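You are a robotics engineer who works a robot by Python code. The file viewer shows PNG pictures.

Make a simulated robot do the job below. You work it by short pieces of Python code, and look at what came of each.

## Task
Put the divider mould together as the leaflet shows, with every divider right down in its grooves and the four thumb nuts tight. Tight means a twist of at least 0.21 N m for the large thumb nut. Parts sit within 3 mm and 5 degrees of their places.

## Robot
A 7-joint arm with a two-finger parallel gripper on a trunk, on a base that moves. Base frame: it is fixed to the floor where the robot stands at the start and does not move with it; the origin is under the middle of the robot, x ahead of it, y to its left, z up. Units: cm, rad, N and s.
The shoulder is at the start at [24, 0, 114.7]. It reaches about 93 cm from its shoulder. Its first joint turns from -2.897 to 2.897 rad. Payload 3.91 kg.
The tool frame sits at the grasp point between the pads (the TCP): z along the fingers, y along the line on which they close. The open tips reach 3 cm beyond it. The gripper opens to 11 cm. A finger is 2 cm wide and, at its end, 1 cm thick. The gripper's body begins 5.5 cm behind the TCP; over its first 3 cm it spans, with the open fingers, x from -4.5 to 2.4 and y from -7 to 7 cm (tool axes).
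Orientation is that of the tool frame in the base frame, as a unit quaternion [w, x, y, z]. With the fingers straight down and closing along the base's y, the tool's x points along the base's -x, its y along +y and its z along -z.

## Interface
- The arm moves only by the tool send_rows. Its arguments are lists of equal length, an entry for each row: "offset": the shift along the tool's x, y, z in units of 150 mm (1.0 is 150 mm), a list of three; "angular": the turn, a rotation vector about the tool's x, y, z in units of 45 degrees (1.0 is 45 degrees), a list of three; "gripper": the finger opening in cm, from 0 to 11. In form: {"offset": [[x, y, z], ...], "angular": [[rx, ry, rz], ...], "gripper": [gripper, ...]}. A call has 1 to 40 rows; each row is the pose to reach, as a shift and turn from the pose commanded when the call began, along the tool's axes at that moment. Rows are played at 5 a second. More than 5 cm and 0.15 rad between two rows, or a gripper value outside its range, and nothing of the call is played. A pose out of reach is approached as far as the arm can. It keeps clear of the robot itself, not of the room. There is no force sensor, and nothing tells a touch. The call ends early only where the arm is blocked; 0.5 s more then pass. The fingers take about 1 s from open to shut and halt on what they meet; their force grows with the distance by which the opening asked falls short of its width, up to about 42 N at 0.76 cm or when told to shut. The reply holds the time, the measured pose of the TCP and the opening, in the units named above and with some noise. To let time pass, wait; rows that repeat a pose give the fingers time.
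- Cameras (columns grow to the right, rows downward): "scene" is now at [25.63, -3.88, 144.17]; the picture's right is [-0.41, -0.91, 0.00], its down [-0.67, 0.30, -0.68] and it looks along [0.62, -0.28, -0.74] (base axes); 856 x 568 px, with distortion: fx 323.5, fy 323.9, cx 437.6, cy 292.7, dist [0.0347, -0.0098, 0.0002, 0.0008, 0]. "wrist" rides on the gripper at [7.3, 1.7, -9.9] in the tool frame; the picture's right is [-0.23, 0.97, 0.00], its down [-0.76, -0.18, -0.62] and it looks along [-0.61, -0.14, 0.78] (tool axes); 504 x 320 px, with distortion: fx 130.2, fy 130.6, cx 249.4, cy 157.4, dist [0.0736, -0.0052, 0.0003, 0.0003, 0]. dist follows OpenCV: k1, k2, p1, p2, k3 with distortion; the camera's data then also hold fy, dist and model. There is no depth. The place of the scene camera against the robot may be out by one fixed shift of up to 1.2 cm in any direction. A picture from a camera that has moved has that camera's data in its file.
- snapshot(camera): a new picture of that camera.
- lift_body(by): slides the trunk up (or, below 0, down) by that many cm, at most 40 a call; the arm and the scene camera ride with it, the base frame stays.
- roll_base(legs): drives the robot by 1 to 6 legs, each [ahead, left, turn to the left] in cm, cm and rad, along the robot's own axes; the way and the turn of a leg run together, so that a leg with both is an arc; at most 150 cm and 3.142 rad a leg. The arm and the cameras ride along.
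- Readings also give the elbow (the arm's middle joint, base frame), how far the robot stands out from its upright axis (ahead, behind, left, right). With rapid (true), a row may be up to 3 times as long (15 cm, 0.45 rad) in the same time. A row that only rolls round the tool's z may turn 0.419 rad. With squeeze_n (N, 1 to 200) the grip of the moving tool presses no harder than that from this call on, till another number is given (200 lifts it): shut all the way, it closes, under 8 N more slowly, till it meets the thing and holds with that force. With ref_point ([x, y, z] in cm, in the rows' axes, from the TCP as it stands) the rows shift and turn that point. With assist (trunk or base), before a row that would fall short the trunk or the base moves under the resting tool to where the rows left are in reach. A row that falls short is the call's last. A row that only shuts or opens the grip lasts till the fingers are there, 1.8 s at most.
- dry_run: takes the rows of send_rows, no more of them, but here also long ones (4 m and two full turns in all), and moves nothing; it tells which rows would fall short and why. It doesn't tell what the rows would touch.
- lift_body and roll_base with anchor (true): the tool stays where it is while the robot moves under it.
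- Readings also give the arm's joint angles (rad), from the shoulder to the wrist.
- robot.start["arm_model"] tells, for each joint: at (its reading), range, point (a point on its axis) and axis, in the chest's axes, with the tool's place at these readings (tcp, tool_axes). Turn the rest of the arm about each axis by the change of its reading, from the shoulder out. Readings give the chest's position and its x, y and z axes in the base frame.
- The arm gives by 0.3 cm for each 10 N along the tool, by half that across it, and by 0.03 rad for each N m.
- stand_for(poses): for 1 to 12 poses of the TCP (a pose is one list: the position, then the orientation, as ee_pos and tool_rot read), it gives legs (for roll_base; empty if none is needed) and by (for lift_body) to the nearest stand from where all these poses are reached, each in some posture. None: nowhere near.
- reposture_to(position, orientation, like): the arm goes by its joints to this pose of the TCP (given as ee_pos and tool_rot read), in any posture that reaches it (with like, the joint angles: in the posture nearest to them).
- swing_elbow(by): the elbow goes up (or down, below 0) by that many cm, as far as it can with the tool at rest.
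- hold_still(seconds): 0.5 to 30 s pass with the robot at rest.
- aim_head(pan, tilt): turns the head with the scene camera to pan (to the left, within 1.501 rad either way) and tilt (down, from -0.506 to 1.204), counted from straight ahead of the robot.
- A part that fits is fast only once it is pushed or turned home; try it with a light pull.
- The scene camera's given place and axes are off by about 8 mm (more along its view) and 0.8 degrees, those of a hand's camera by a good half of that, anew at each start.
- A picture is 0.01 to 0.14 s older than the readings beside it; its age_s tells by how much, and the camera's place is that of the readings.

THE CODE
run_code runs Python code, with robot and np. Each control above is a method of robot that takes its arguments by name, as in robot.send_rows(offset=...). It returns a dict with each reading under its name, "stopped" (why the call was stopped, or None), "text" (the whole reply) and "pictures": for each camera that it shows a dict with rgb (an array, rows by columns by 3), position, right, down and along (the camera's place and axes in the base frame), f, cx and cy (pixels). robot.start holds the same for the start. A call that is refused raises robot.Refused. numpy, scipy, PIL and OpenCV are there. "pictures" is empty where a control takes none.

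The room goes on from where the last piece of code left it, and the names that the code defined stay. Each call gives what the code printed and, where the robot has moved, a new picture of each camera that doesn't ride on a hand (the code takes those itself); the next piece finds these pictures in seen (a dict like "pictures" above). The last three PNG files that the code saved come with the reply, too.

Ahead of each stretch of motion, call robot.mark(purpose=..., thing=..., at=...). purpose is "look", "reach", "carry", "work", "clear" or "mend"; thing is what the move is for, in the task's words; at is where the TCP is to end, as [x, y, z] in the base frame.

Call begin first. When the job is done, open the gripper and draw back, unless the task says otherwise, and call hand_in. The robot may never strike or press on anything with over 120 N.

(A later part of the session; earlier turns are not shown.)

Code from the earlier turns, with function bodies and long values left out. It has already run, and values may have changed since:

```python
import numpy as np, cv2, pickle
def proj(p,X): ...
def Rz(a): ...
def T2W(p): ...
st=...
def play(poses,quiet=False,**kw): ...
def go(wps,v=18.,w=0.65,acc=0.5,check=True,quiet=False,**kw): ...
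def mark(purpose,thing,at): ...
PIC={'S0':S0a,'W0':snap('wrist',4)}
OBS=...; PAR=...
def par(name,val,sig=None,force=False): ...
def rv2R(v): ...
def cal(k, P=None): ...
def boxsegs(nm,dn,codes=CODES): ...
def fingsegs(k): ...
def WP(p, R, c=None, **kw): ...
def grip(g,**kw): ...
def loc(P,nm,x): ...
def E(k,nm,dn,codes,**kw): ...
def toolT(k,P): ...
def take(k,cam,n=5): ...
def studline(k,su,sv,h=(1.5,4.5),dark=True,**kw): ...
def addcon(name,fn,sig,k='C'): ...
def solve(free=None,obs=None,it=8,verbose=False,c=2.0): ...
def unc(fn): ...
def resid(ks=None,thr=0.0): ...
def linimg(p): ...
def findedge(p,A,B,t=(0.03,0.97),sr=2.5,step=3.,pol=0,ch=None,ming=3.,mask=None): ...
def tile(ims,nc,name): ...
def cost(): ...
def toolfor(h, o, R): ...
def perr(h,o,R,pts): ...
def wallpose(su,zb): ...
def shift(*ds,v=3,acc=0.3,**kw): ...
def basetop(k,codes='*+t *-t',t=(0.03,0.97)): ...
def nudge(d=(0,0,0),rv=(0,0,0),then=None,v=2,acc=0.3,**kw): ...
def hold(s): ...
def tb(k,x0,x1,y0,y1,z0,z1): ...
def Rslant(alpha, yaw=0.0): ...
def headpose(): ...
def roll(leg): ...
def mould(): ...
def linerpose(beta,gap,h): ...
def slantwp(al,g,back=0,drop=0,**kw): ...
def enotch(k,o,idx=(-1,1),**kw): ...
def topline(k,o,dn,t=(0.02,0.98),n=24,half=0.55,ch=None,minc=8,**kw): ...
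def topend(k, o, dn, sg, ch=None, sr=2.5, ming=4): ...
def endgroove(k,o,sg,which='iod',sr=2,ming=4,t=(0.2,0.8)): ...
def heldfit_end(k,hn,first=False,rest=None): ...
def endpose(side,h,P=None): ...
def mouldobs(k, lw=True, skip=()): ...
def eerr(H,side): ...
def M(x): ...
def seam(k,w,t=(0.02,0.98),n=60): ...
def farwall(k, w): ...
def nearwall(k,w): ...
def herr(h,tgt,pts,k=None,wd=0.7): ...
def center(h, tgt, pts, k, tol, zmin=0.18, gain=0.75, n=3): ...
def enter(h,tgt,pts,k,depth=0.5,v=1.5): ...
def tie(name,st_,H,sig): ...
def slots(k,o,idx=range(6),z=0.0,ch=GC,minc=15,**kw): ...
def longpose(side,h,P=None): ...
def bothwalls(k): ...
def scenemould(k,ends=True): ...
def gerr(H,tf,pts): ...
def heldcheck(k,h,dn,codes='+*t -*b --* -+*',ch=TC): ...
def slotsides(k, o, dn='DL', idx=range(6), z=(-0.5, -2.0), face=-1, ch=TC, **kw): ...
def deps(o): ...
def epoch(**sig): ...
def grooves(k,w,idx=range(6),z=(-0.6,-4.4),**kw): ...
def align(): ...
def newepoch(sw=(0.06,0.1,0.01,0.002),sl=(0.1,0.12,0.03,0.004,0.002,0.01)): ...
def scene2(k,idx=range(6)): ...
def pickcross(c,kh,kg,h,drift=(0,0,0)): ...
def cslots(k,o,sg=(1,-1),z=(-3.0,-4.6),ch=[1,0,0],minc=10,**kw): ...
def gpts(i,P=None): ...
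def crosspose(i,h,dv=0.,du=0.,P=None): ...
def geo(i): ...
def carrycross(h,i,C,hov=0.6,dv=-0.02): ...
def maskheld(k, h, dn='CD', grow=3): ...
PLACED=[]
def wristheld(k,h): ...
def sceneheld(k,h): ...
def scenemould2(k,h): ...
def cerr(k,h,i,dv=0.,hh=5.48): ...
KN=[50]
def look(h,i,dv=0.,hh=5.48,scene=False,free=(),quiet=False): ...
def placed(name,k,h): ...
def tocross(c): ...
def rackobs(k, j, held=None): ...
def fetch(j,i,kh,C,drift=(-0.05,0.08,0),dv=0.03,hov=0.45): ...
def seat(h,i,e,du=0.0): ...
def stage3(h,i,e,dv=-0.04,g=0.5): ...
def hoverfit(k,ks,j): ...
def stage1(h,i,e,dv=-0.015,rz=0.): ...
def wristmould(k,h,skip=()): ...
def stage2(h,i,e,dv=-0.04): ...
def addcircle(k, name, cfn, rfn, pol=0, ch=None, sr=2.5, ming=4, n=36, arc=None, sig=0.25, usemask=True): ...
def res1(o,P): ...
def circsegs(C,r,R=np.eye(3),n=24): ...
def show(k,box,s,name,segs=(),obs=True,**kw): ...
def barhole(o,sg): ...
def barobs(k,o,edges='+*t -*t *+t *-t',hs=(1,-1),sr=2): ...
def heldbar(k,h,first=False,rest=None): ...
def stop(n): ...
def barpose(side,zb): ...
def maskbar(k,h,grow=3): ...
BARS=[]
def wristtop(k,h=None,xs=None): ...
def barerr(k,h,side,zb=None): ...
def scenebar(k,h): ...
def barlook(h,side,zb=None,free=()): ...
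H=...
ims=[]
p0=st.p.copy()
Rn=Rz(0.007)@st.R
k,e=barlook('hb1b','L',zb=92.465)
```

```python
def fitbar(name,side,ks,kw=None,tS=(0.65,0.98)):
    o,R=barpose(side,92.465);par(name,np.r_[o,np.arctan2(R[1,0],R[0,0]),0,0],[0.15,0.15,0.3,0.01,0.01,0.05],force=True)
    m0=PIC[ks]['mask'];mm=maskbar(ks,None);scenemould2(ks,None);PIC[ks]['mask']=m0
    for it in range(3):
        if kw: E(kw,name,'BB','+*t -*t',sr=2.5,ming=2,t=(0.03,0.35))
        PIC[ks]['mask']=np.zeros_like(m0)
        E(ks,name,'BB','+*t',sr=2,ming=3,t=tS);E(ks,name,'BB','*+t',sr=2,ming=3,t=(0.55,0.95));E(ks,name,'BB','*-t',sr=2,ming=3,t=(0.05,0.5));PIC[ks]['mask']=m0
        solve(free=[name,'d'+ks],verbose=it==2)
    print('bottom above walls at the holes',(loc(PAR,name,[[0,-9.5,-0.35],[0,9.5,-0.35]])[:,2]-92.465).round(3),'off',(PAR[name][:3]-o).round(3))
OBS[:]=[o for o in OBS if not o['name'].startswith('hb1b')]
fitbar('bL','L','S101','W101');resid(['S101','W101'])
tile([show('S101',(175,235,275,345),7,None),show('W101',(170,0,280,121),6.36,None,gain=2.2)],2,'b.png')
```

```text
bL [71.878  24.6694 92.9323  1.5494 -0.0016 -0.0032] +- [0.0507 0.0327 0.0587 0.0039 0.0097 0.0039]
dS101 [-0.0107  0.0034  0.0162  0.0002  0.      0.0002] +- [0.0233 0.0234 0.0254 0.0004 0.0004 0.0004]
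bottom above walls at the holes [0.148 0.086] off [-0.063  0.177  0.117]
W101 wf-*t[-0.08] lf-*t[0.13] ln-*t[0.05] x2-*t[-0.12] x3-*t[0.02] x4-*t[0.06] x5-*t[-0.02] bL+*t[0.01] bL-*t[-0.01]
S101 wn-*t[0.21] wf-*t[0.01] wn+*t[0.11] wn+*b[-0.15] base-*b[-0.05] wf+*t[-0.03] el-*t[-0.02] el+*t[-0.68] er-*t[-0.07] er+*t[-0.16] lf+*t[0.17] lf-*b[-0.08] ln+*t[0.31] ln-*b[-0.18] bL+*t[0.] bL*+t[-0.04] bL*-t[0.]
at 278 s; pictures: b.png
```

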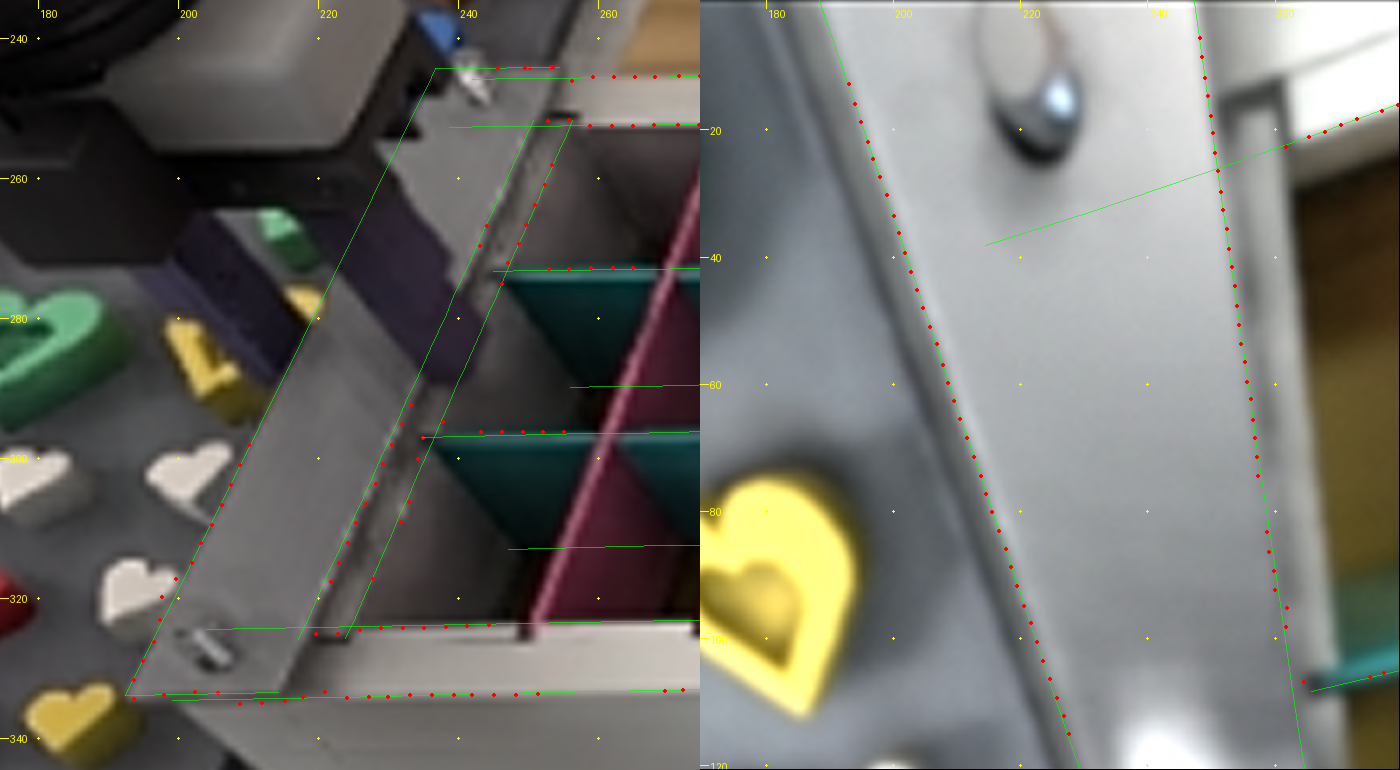

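```python
BARS[:]=['bL']
d=PAR['B2'];yaw=-90+np.degrees(d[3])
C5=(np.array([-0.05,0.15,0.05]),rv2R(np.array([0,3,4])/1000))
mark('clear','clamp bar',st.p+T2W([0,0,4]))
play([(st.p+T2W([0,-0.04,0.25]),st.R,5.0)],quiet=True)
mark('reach','clamp bar',T2W([d[0],d[1],88.65]))
go([dict(p=st.p+T2W([0,0,4.2]),r=2.0,v=12),WP([d[0]-1.5,d[1]+3,99.5],yaw,C5,r=4,v=20),WP([d[0],d[1],94],yaw,C5,r=1,v=12),WP([d[0],d[1],90.4],yaw,C5,v=9)],w=0.7)
take('W102','wrist');take('S102','scene',8);KN[0]=102
OBS[:]=[o for o in OBS if 'B2' not in deps(o)]
par('B2',PAR['B2'].copy(),[0.1,0.1,0.02,0.01],force=True)
for it in range(2):
    barobs('W102','B2',hs=(-1,),sr=3,edges='+*t -*t *-t')
    solve(free=['B2','dW102'],verbose=it==1)
resid(['W102']);print(toolT('W102',PAR)[0])
show('W102',(0,0,504,220),3,'a.png',segs=fingsegs('W102'))
show('S102',(190,170,600,370),3.7,'b.png',obs=False)
```

```text
t 284.2 tool [ 95.528 -34.68   90.168] yaw -89.28 [ 1.7 -0.5] | act-cmd [-0.024  0.194 -0.182] [1.7 2.5 8.5] dq [-3.  -2.2  1.5  1.3  0.3  0.4 -6.8] | gap 5.01 q [-0.12, 1.531, 1.593, 0.869, 1.588, 1.529, 0.808] cz 113.72 
B2 [ 95.4122 -34.7595  85.9702   0.0093] +- [0.047  0.0464 0.0196 0.0024]
dW102 [ 0.0224  0.0089  0.0373 -0.0001 -0.0001 -0.    ] +- [0.0449 0.0448 0.0432 0.001  0.001  0.001 ]
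W102 B2+*t[-0.12] B2-*t[0.07] B2h-1[-0.25]
[ 95.551 -34.671  90.206]
at 284 s; pictures: scene, a.png, b.png
```

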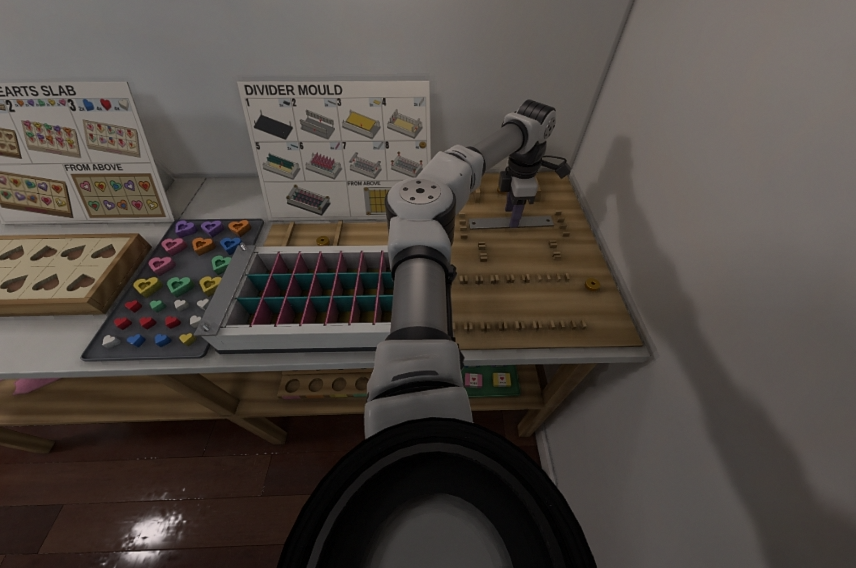

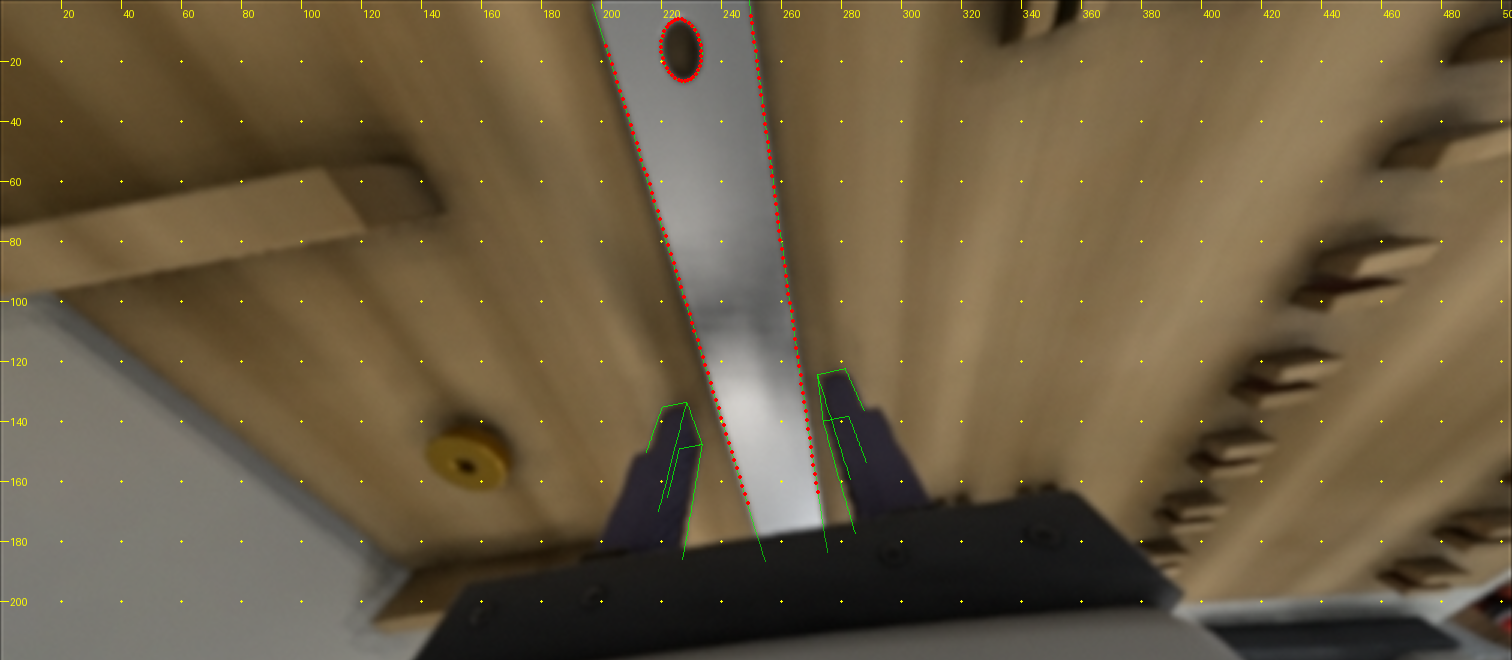

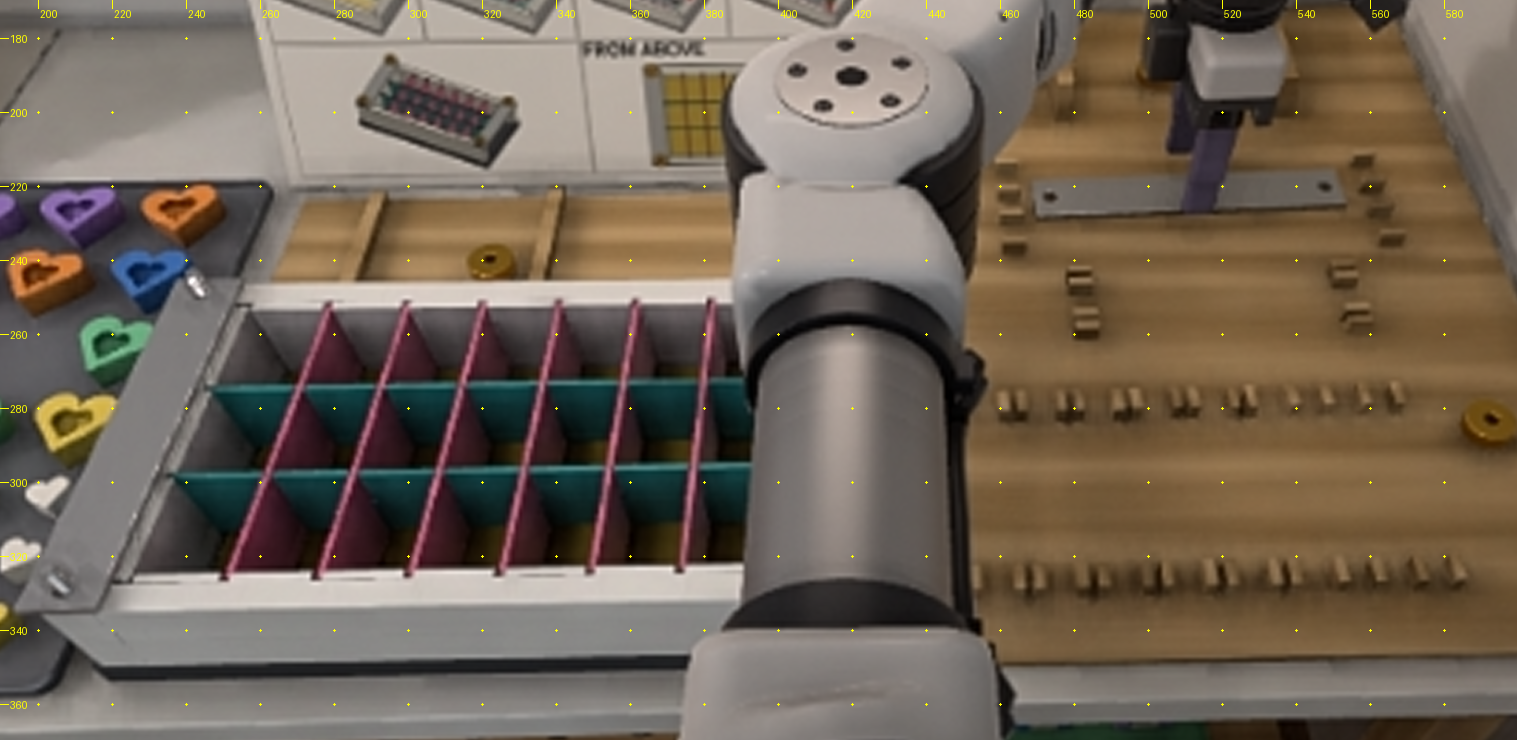

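```python
d=PAR['B2'];o=toolT('W102',PAR)[0]
e=np.array([d[0],d[1]+0.03,88.57])-o
shift([e[0],e[1],-0.8],[0,0,e[2]+0.8],v=4)
take('W103','wrist');KN[0]=103
for it in range(2):
    barobs('W103','B2',hs=(-1,),sr=3,edges='+*t -*t')
    solve(free=['B2','dW102','dW103'],verbose=it==1)
o=toolT('W103',PAR)[0];print(o,o-PAR['B2'][:3])
if o[2]-PAR['B2'][2]<2.74:
    grip(0,squeeze_n=40)
    mark('carry','clamp bar',T2W([71.22,-10.3,95.5]))
    shift([0,0,2.5],v=6)
    take('W104','wrist');KN[0]=104
    par('hb2',[0,PAR['B2'][1]-o[1],PAR['B2'][2]-o[2],0,0,0],[0.03,0.1,0.04,0.006,0.01,0.01],force=True)
    for it in range(3):
        heldbar('W104','hb2');solve(free=['hb2'],verbose=it==2)
    resid(['W104']);show('W104',(140,0,380,200),5,'a.png')
```

```text
t 285.3 tool [ 95.28  -34.747  88.624] yaw -89.22 [ 1.8 -0.6] | act-cmd [-0.133  0.185 -0.091] [1.7 2.4 9.5] dq [ -6.7  -1.    1.3   9.9   0.1   1.6 -12.7] | gap 5.01 q [-0.124, 1.511, 1.604, 0.88, 1.597, 1.508, 0.799] cz 113.72 
B2 [ 95.3823 -34.7553  85.9603   0.0095] +- [0.0353 0.0347 0.0191 0.0018]
dW102 [-0.0053  0.0125  0.0328 -0.0001 -0.     -0.0001] +- [0.0343 0.0349 0.043  0.001  0.001  0.001 ]
dW103 [ 0.0353 -0.0047  0.0666 -0.0002 -0.0001  0.    ] +- [0.0343 0.0348 0.0409 0.001  0.001  0.001 ]
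[ 95.315 -34.752  88.69 ] [-0.067  0.003  2.73 ]
t 286.5 tool [ 95.3   -34.648  88.624] yaw -89.51 [ 1.7 -0.6] | act-cmd [-0.114  0.285 -0.09 ] [1.7 2.4 4.5] dq [-8.7 -0.9  1.3 10.8  0.1  1.6 -6.7] | gap 3.52 q [-0.126, 1.511, 1.604, 0.881, 1.597, 1.508, 0.805] cz 113.72 
t 287.7 tool [ 95.296 -34.571  91.245] yaw -89.42 [ 1.5 -0. ] | act-cmd [-0.118  0.362  0.031] [1.5 3.  6. ] dq [-10.7   0.6   0.3  12.7  -1.2   3.5  -7.9] | gap 3.52 q [-0.133, 1.546, 1.588, 0.894, 1.58, 1.543, 0.799] cz 113.72 
hb2 [-0.0079 -0.0433 -2.7314  0.0007  0.001   0.0001] +- [0.019  0.0148 0.0367 0.0025 0.0069 0.0098]
W104 hb2+*t[0.01] hb2-*t[-0.03] hb2h[-0.19]
at 288 s; pictures: scene, a.png
```

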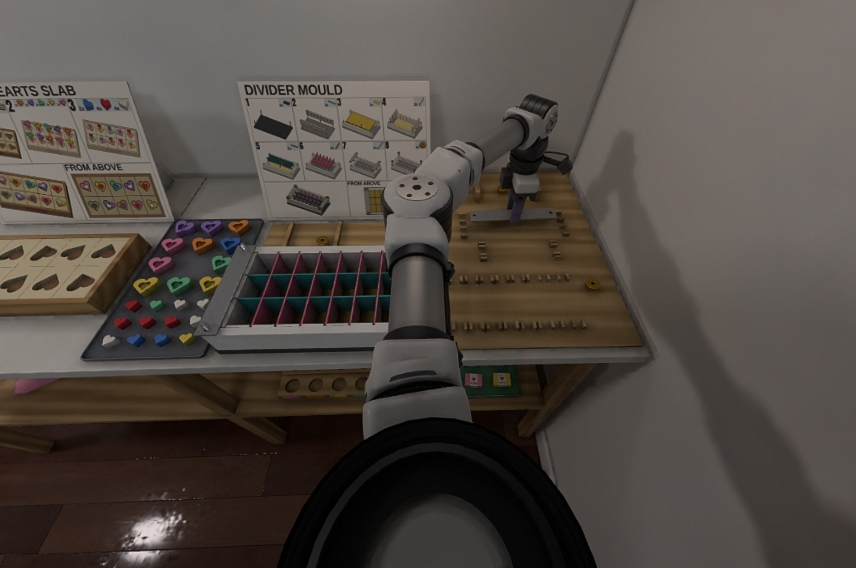

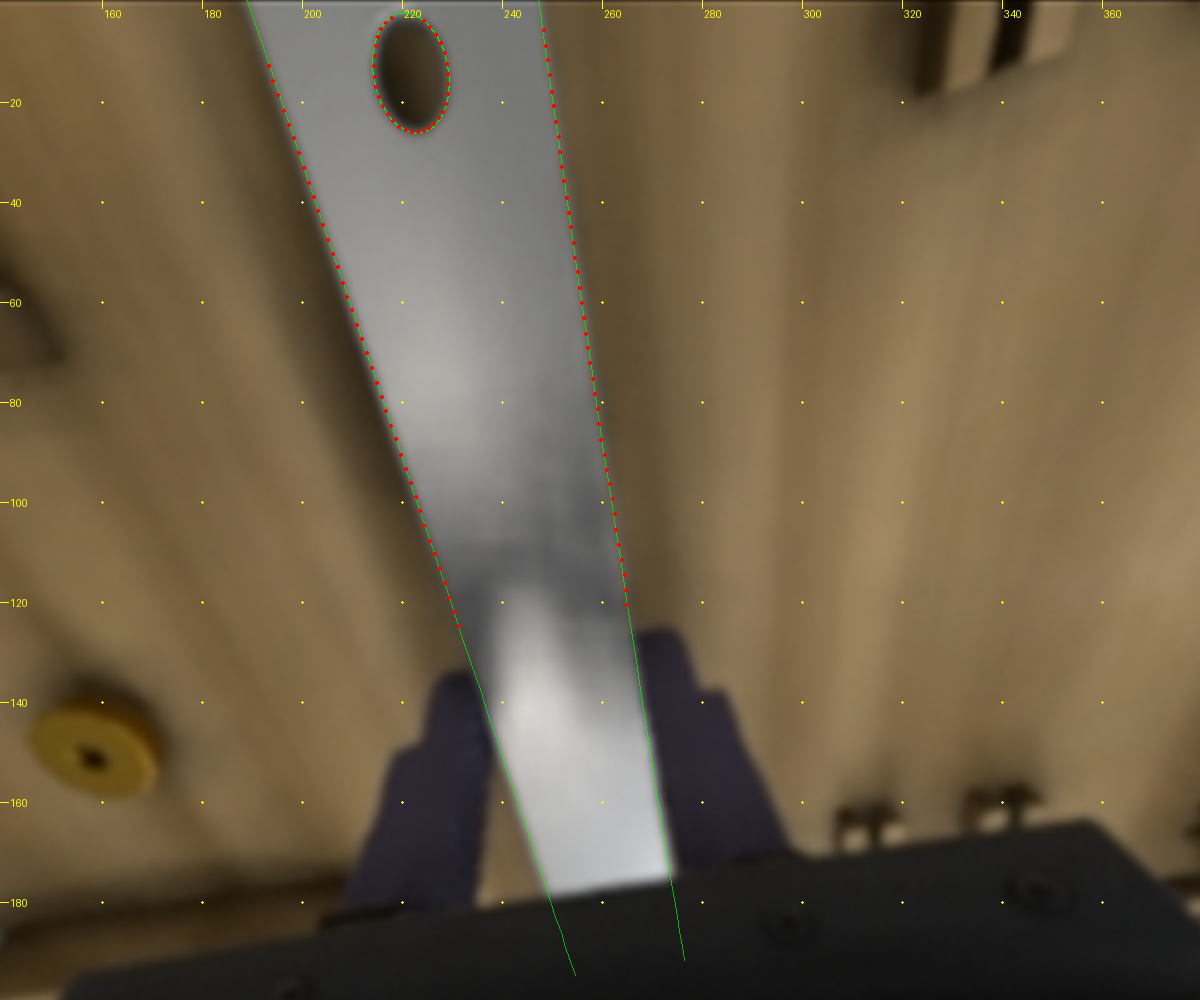

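```python
p,R=toolfor('hb2',*barpose('R',PAR['sFR'][2]+0.5))
C6=(np.array([-0.2,0.17,0.15]),rv2R(np.array([2,0.5,2])/1000))
w=[dict(p=st.p+T2W([0,0,8.6]),r=3.0,v=12),WP(p+[0,0,100.3-p[2]],R,C6,r=1.2,v=15),WP(p,R,C6,v=6)]
go(w,w=0.62)
take('W105','wrist');take('S105','scene',8);KN[0]=105
OBS[:]=[o for o in OBS if o['k'] in('W104',)]
epoch(lf=(0.05,0.05,0.02,0.002,0.002,0.006),ln=(0.05,0.05,0.02,0.002,0.002,0.006),wf=(0.03,0.03,0.01,0.001),wn=(0.03,0.03,0.01,0.001),**{x:[0.06,0.03,0.02,0.003,0.0005,0.002] for x in PLACED})
for it in range(2):
    wristtop('W105','hb2');heldbar('W105','hb2');m0=maskbar('S105','hb2');scenemould2('S105',None);PIC['S105']['mask']=m0
    solve(free=['hb2','dW105','dS105','lf','ln','wf','wn']+PLACED)
resid(['W105','S105']);print(PAR['hb2']);e=barerr('W105','hb2','R')
tile([show('W105',(170,0,280,110),7,None,obs=False,gain=2.2,segs=circsegs(PAR['sFR'],0.29)),show('W105',(170,0,280,110),7,None,gain=2.2,obs=False)],2,'a.png')
H=('S105','hb2')
tile([show('S105',(355,235,465,345),7,None,obs=False),show('S105',(355,235,465,345),7,None,obs=False,segs=boxsegs(H,'BB',['+*t','-*t','*+t','*-t'])+circsegs(barhole(H,1)(PAR)[0],0.5)+circsegs(PAR['sNR'],0.3))],2,'b.png')
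```

```text
t 292.4 tool [ 71.283 -10.215  97.974] yaw -1.04 [-3.4 -0.1] | act-cmd [-0.096  0.255 -0.004] [-1.5  1.4  5.2] dq [-7.7 -1.  -0.6  1.4 -1.5  0.4  0.9] | gap 3.52 q [-1.152, 1.621, 1.466, 2.131, 1.47, 1.63, -0.967] cz 113.68 
W105 wf-*t[0.03] wf+*t[-0.11] wfseam[0.06] lf-*t[-0.] ln-*t[-0.01] x0+*t[0.02] x1+*t[-0.01] x2+*t[0.04] hb2+*t[0.26] hb2-*t[0.69] hb2h[0.31]
S105 wn-*t[0.1] wf-*t[0.] wn+*t[-0.01] wn+*b[-0.17] base-*b[0.] wf+*t[-0.06] el-*t[-0.02] lf+*t[0.12] lf-*b[-0.17] ln+*t[0.14] ln-*b[-0.14]
[ 0.012 -0.052 -2.732 -0.     0.004 -0.001]
   W105 far [0.139 0.101 0.324] near [0.139 0.063 0.381] dW [ 0.028 -0.012  0.008] give z -0.00
at 292 s; pictures: scene, a.png, b.png
```

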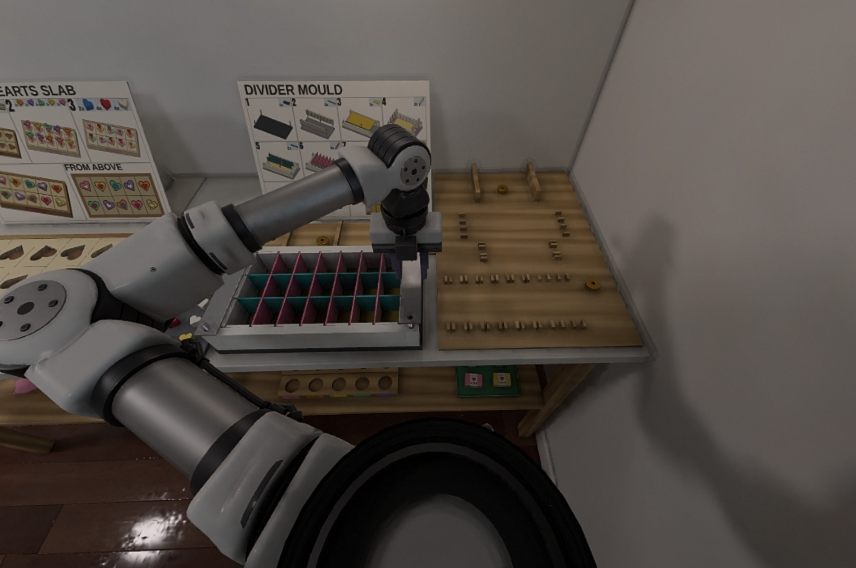

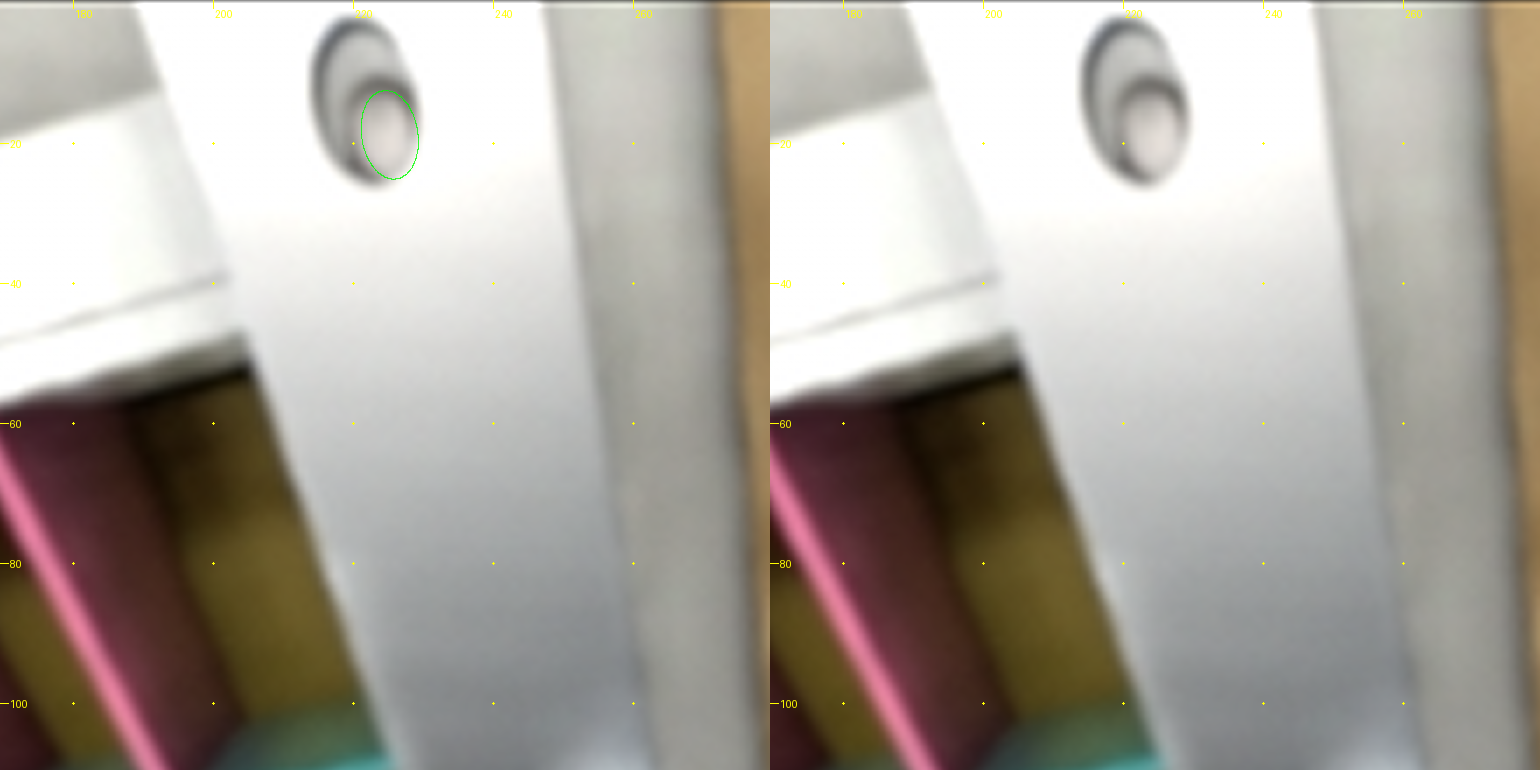

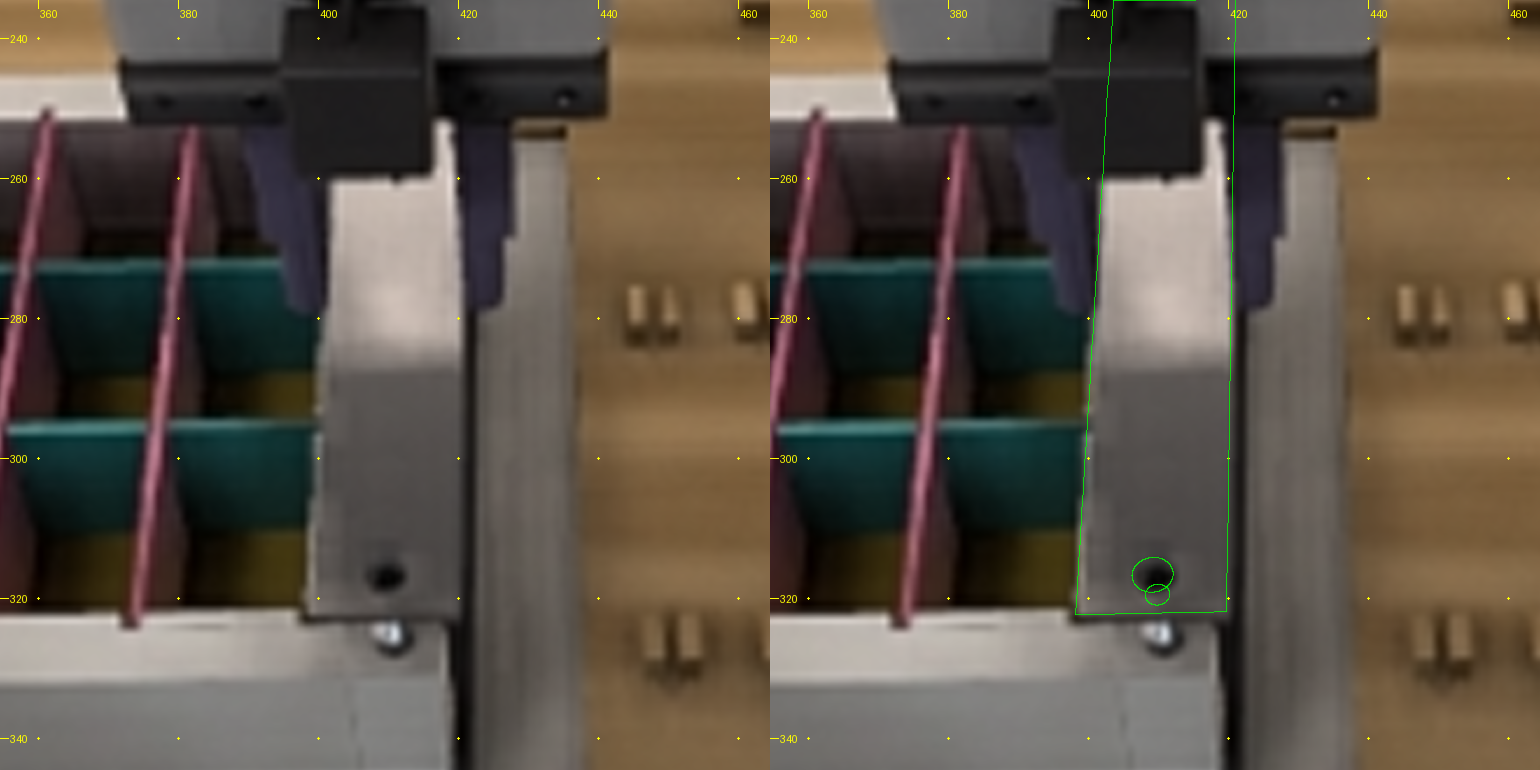

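```python
shift([-0.1,-0.08,-0.2],[0.0,0,-0.65],v=1.5)
k,e=barlook('hb2','R')
ks='S%d'%KN[0];take(ks,'scene',6);H=(ks,'hb2')
tile([show(ks,(355,235,465,345),7,None,obs=False,segs=boxsegs(H,'BB',['+*t','-*t','*+t','*-t'])),show(k,(190,0,250,60),12.8,None,obs=False,segs=circsegs(barhole((k,'hb2'),-1)(PAR)[0],0.5)+circsegs(PAR['sFR'],0.29))],2,'b.png')
```

```text
t 293.4 tool [ 70.981 -10.46   97.59 ] yaw -1.09 [-2.8 -1.2] | act-cmd [-0.297  0.09   0.462] [-0.8  0.4  4.2] dq [ -7.5   4.9 -11.    7.7 -11.3   5.3  -5.5] | gap 3.52 q [-1.152, 1.618, 1.475, 2.142, 1.478, 1.623, -0.976] cz 113.7 
   W106 far [-0.161 -0.112 -0.071] near [-0.161 -0.145 -0.033] dW [ 0.027  0.021 -0.013] give z 0.46
at 293 s; pictures: scene, b.png
```

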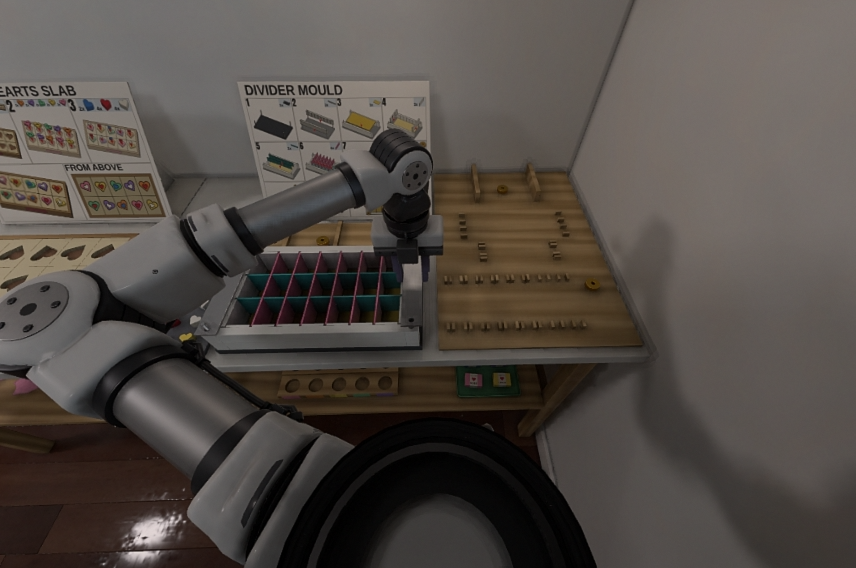

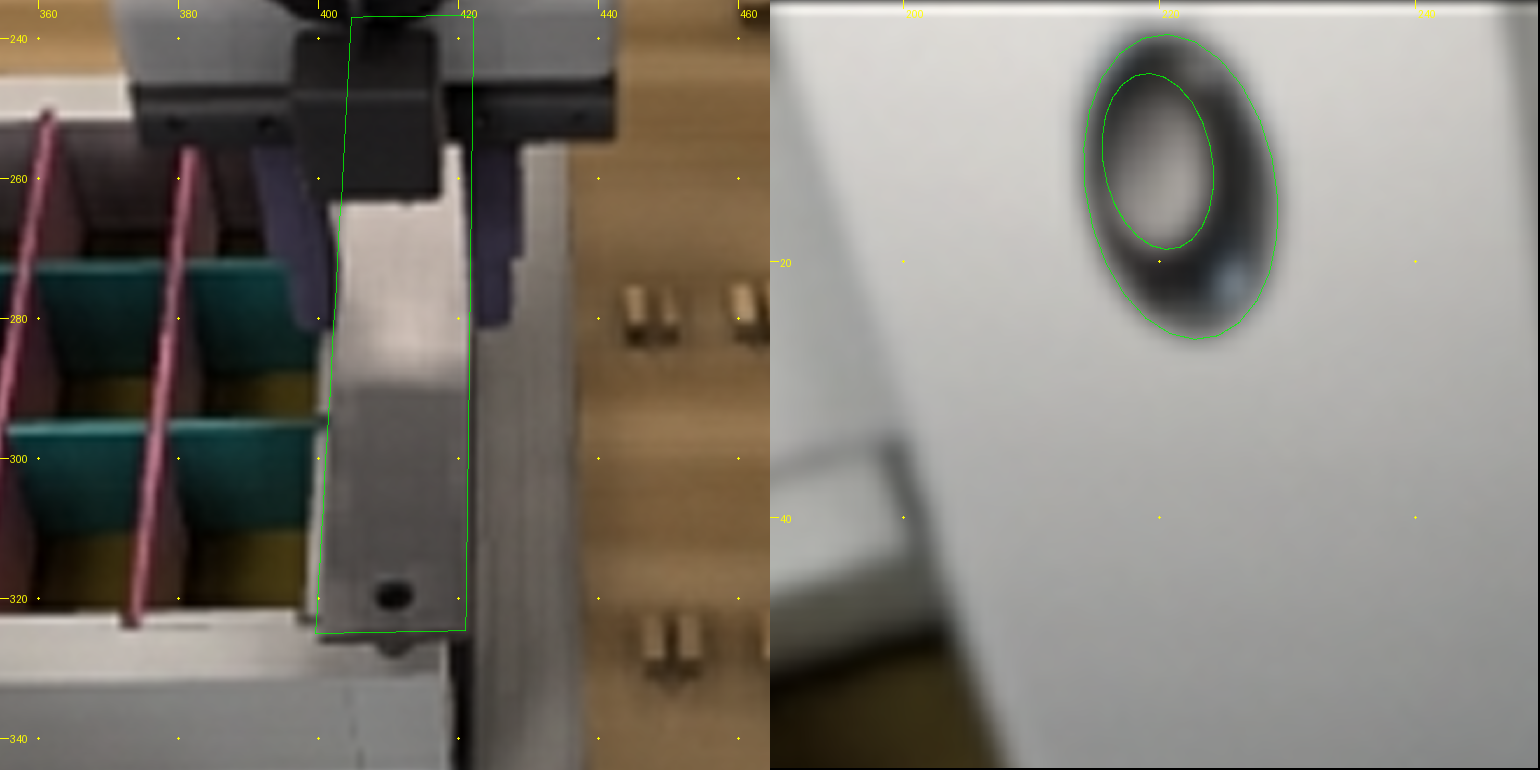

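```python
shift([0.02,0.02,0.12],[0.1,0.09,0],v=0.7)
k,e=barlook('hb2','R')
show(k,(190,0,250,60),12.8,'b.png',obs=False,segs=circsegs(barhole((k,'hb2'),-1)(PAR)[0],0.5)+circsegs(PAR['sFR'],0.29))
```

```text
t 294.5 tool [ 71.174 -10.261  97.32 ] yaw -1.18 [-1.2 -1.9] | act-cmd [-0.224  0.18   0.072] [ 0.8 -0.4  2.8] dq [-8.1  0.9 -2.1  7.  -1.5  1.1 -1.8] | gap 3.52 q [-1.154, 1.616, 1.48, 2.14, 1.484, 1.621, -0.97] cz 113.52 
   W107 far [-0.041  0.02  -0.36 ] near [-0.04   0.022 -0.331] dW [-0.047 -0.033 -0.036] give z 0.07
at 294 s; pictures: scene, b.png
```

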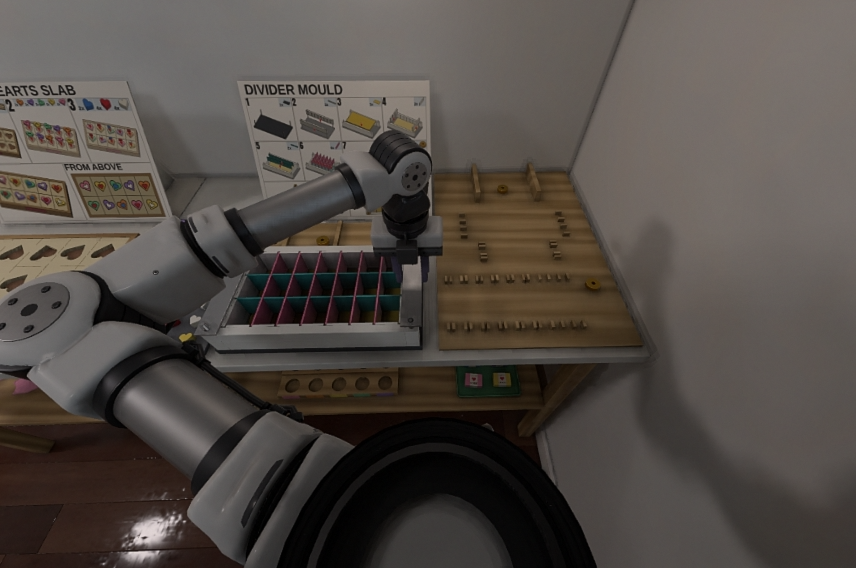

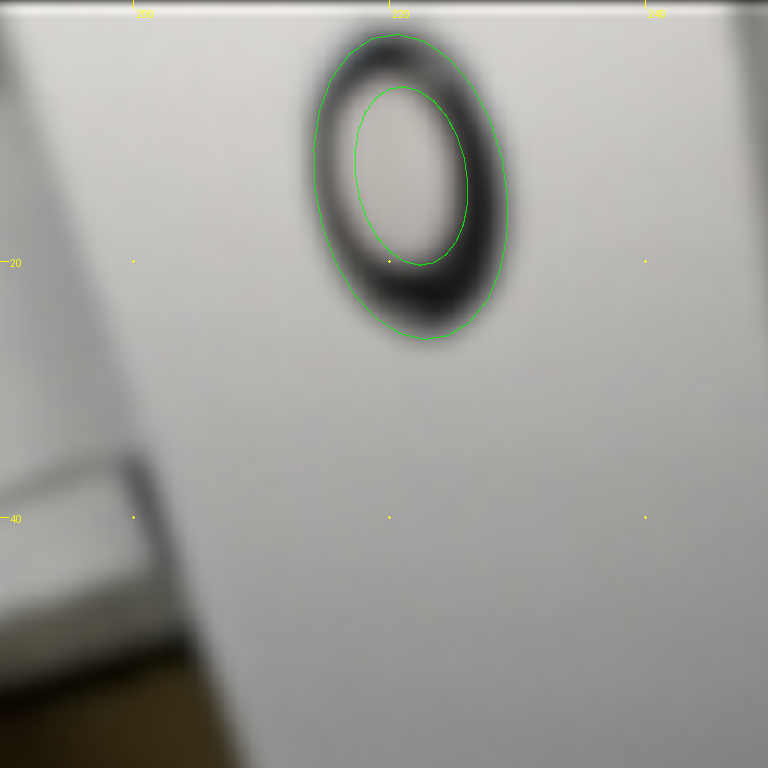

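```python
shift([0.02,0.05,-0.5],[0,0,-0.72],v=2)
k,e=barlook('hb2','R',zb=92.465)
ks='S%d'%KN[0];take(ks,'scene',6);H=(ks,'hb2')
tile([show(ks,(355,235,465,345),7,None,obs=False,segs=boxsegs(H,'BB',['+*t','-*t','*+t','*-t'])),show(k,(190,0,250,60),12.8,None,obs=False,segs=circsegs(barhole((k,'hb2'),-1)(PAR)[0],0.5)+circsegs(PAR['sFR'],0.29))],2,'b.png')
```

```text
t 295.6 tool [ 71.127 -10.332  96.186] yaw -1.29 [-1.1  0.6] | act-cmd [-0.292  0.058  0.158] [0.9 2.2 0.8] dq [-5.5  2.2 -3.7  7.7 -5.5  3.3 -3.3] | gap 3.52 q [-1.152, 1.604, 1.506, 2.142, 1.506, 1.607, -0.97] cz 113.55 
   W108 far [ 0.025 -0.001  0.627] near [0.027 0.017 0.697] dW [0.073 0.024 0.023] give z 0.16
at 296 s; pictures: scene, b.png
```

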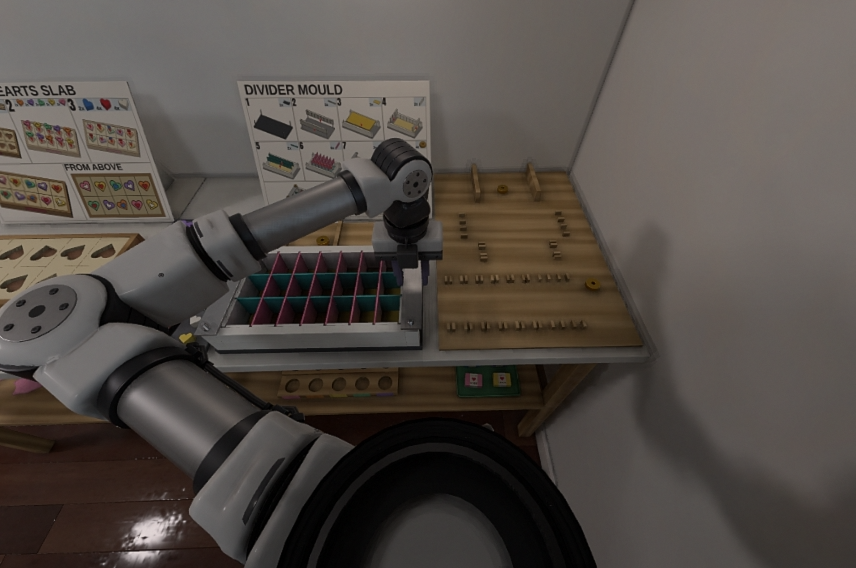

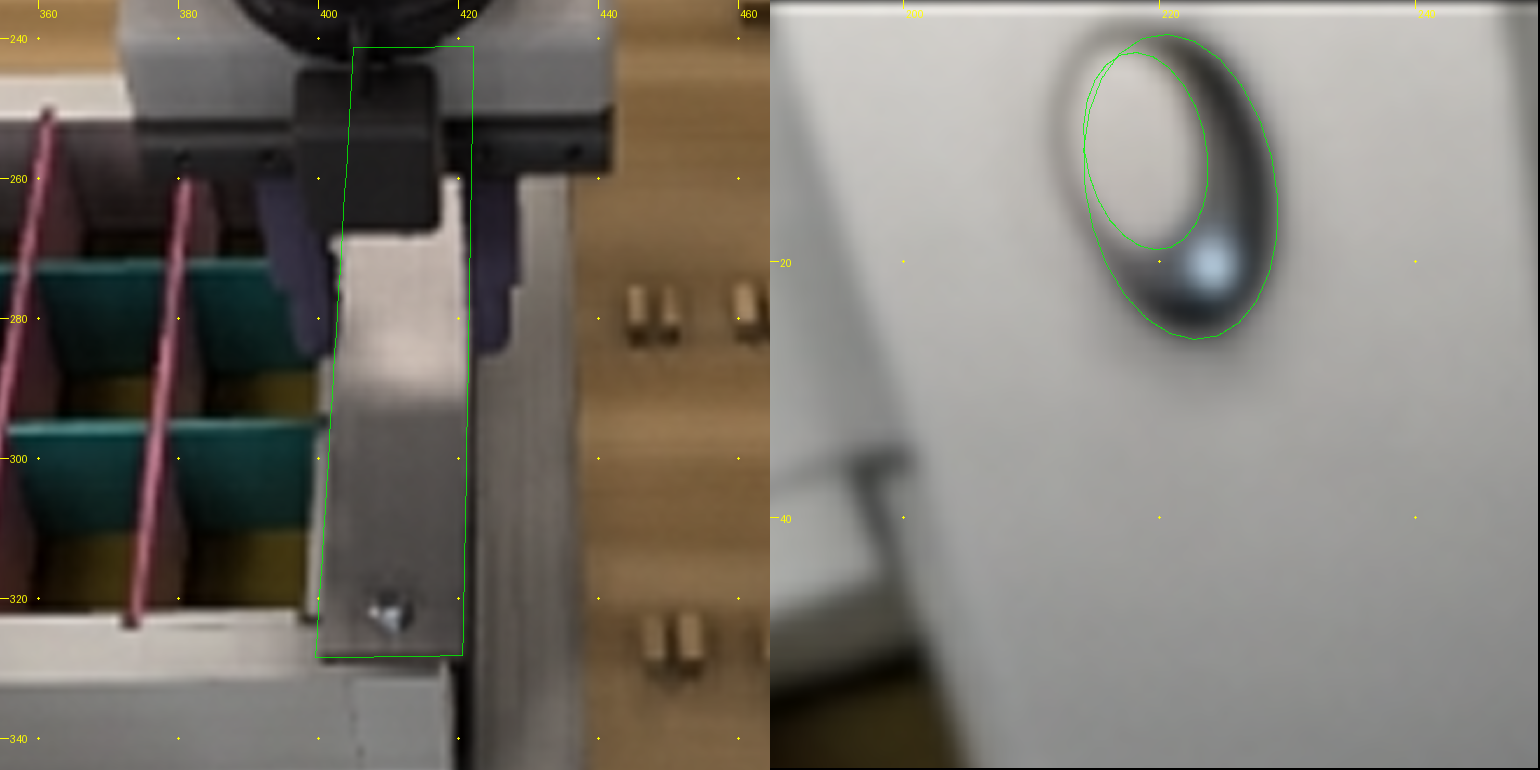

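```python
shift([0.0,0.04,-0.35],[0,0,-0.38],v=1.5)
k,e=barlook('hb2','R',zb=92.465)
ks='S%d'%KN[0];take(ks,'scene',8);H=(ks,'hb2')
tile([show(ks,(355,235,465,345),7,None,obs=False,segs=boxsegs(H,'BB',['+*t','-*t','*+t','*-t'])),show(k,(190,0,250,60),12.8,None,obs=False,segs=circsegs(barhole((k,'hb2'),-1)(PAR)[0],0.5)+circsegs(PAR['sFR'],0.29))],2,'b.png')
```

```text
t 296.7 tool [ 71.087 -10.36   96.006] yaw -1.22 [-4.6 -1. ] | act-cmd [-0.331 -0.009  0.708] [-2.6  0.6  2.1] dq [ -6.6   7.1 -16.5   8.9 -17.1   7.6  -5.5] | gap 3.52 q [-1.154, 1.6, 1.51, 2.142, 1.511, 1.602, -0.969] cz 113.54 
   W109 far [0.021 0.003 0.516] near [0.022 0.009 0.55 ] dW [0.103 0.059 0.074] give z 0.71
at 297 s; pictures: scene, b.png
```

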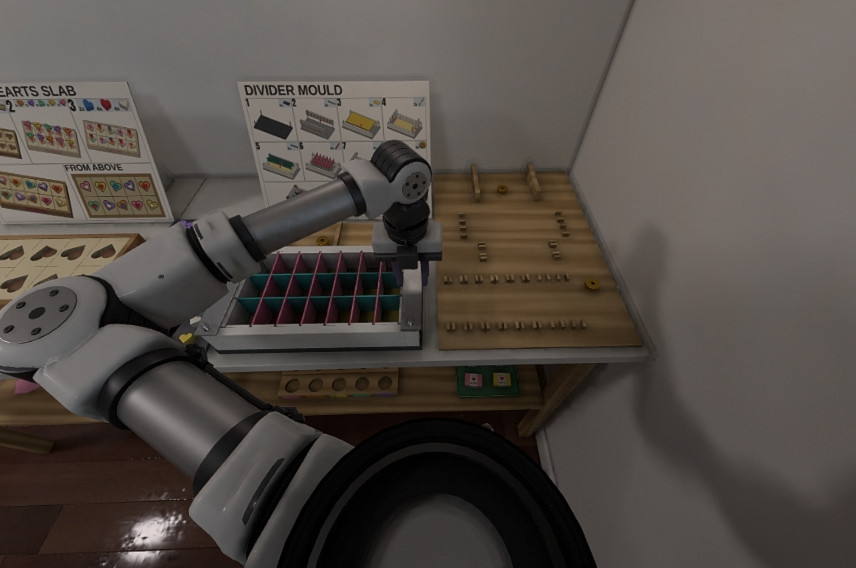

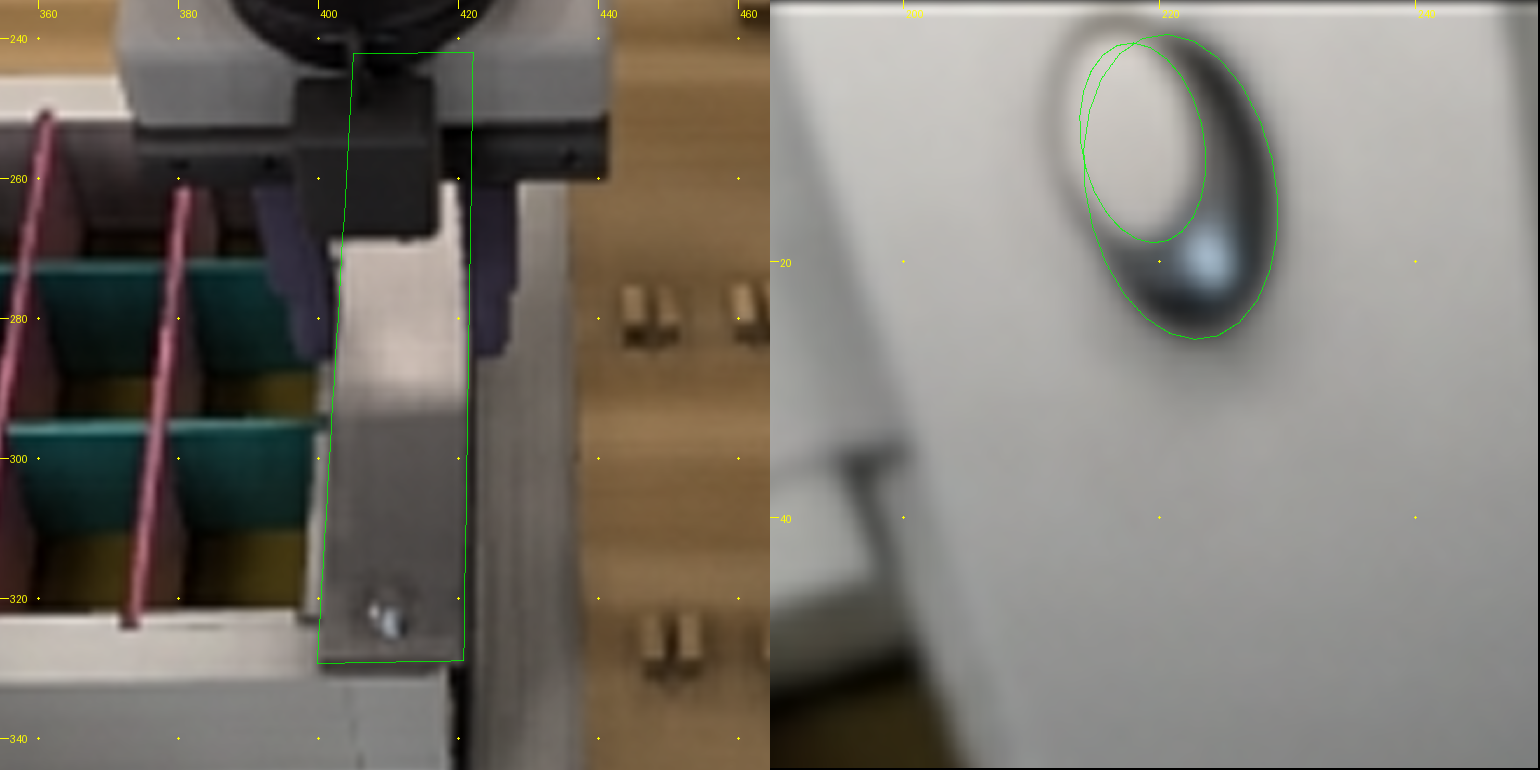

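```python
mark('mend','clamp bar',T2W([71.22,-10.25,95.55]))
shift([0,0.02,0.36],[0,0.07,0],v=0.9)
k,e=barlook('hb2','R',zb=92.465)
show(k,(190,0,250,60),12.8,'b.png',obs=False,segs=circsegs(barhole((k,'hb2'),-1)(PAR)[0],0.5)+circsegs(PAR['sFR'],0.29))
```

```text
t 297.8 tool [ 71.31  -10.171  95.841] yaw -1.15 [-5.2 -0.7] | act-cmd [-0.109  0.089  0.183] [-3.3  0.9  3.2] dq [-5.1  0.6 -4.9  2.2 -5.8  1.4 -0.6] | gap 3.52 q [-1.155, 1.599, 1.513, 2.136, 1.513, 1.6, -0.963] cz 113.51 
   W110 far [0.138 0.18  0.255] near [0.139 0.176 0.305] dW [-0.     0.046 -0.014] give z 0.18
at 298 s; pictures: scene, b.png
```

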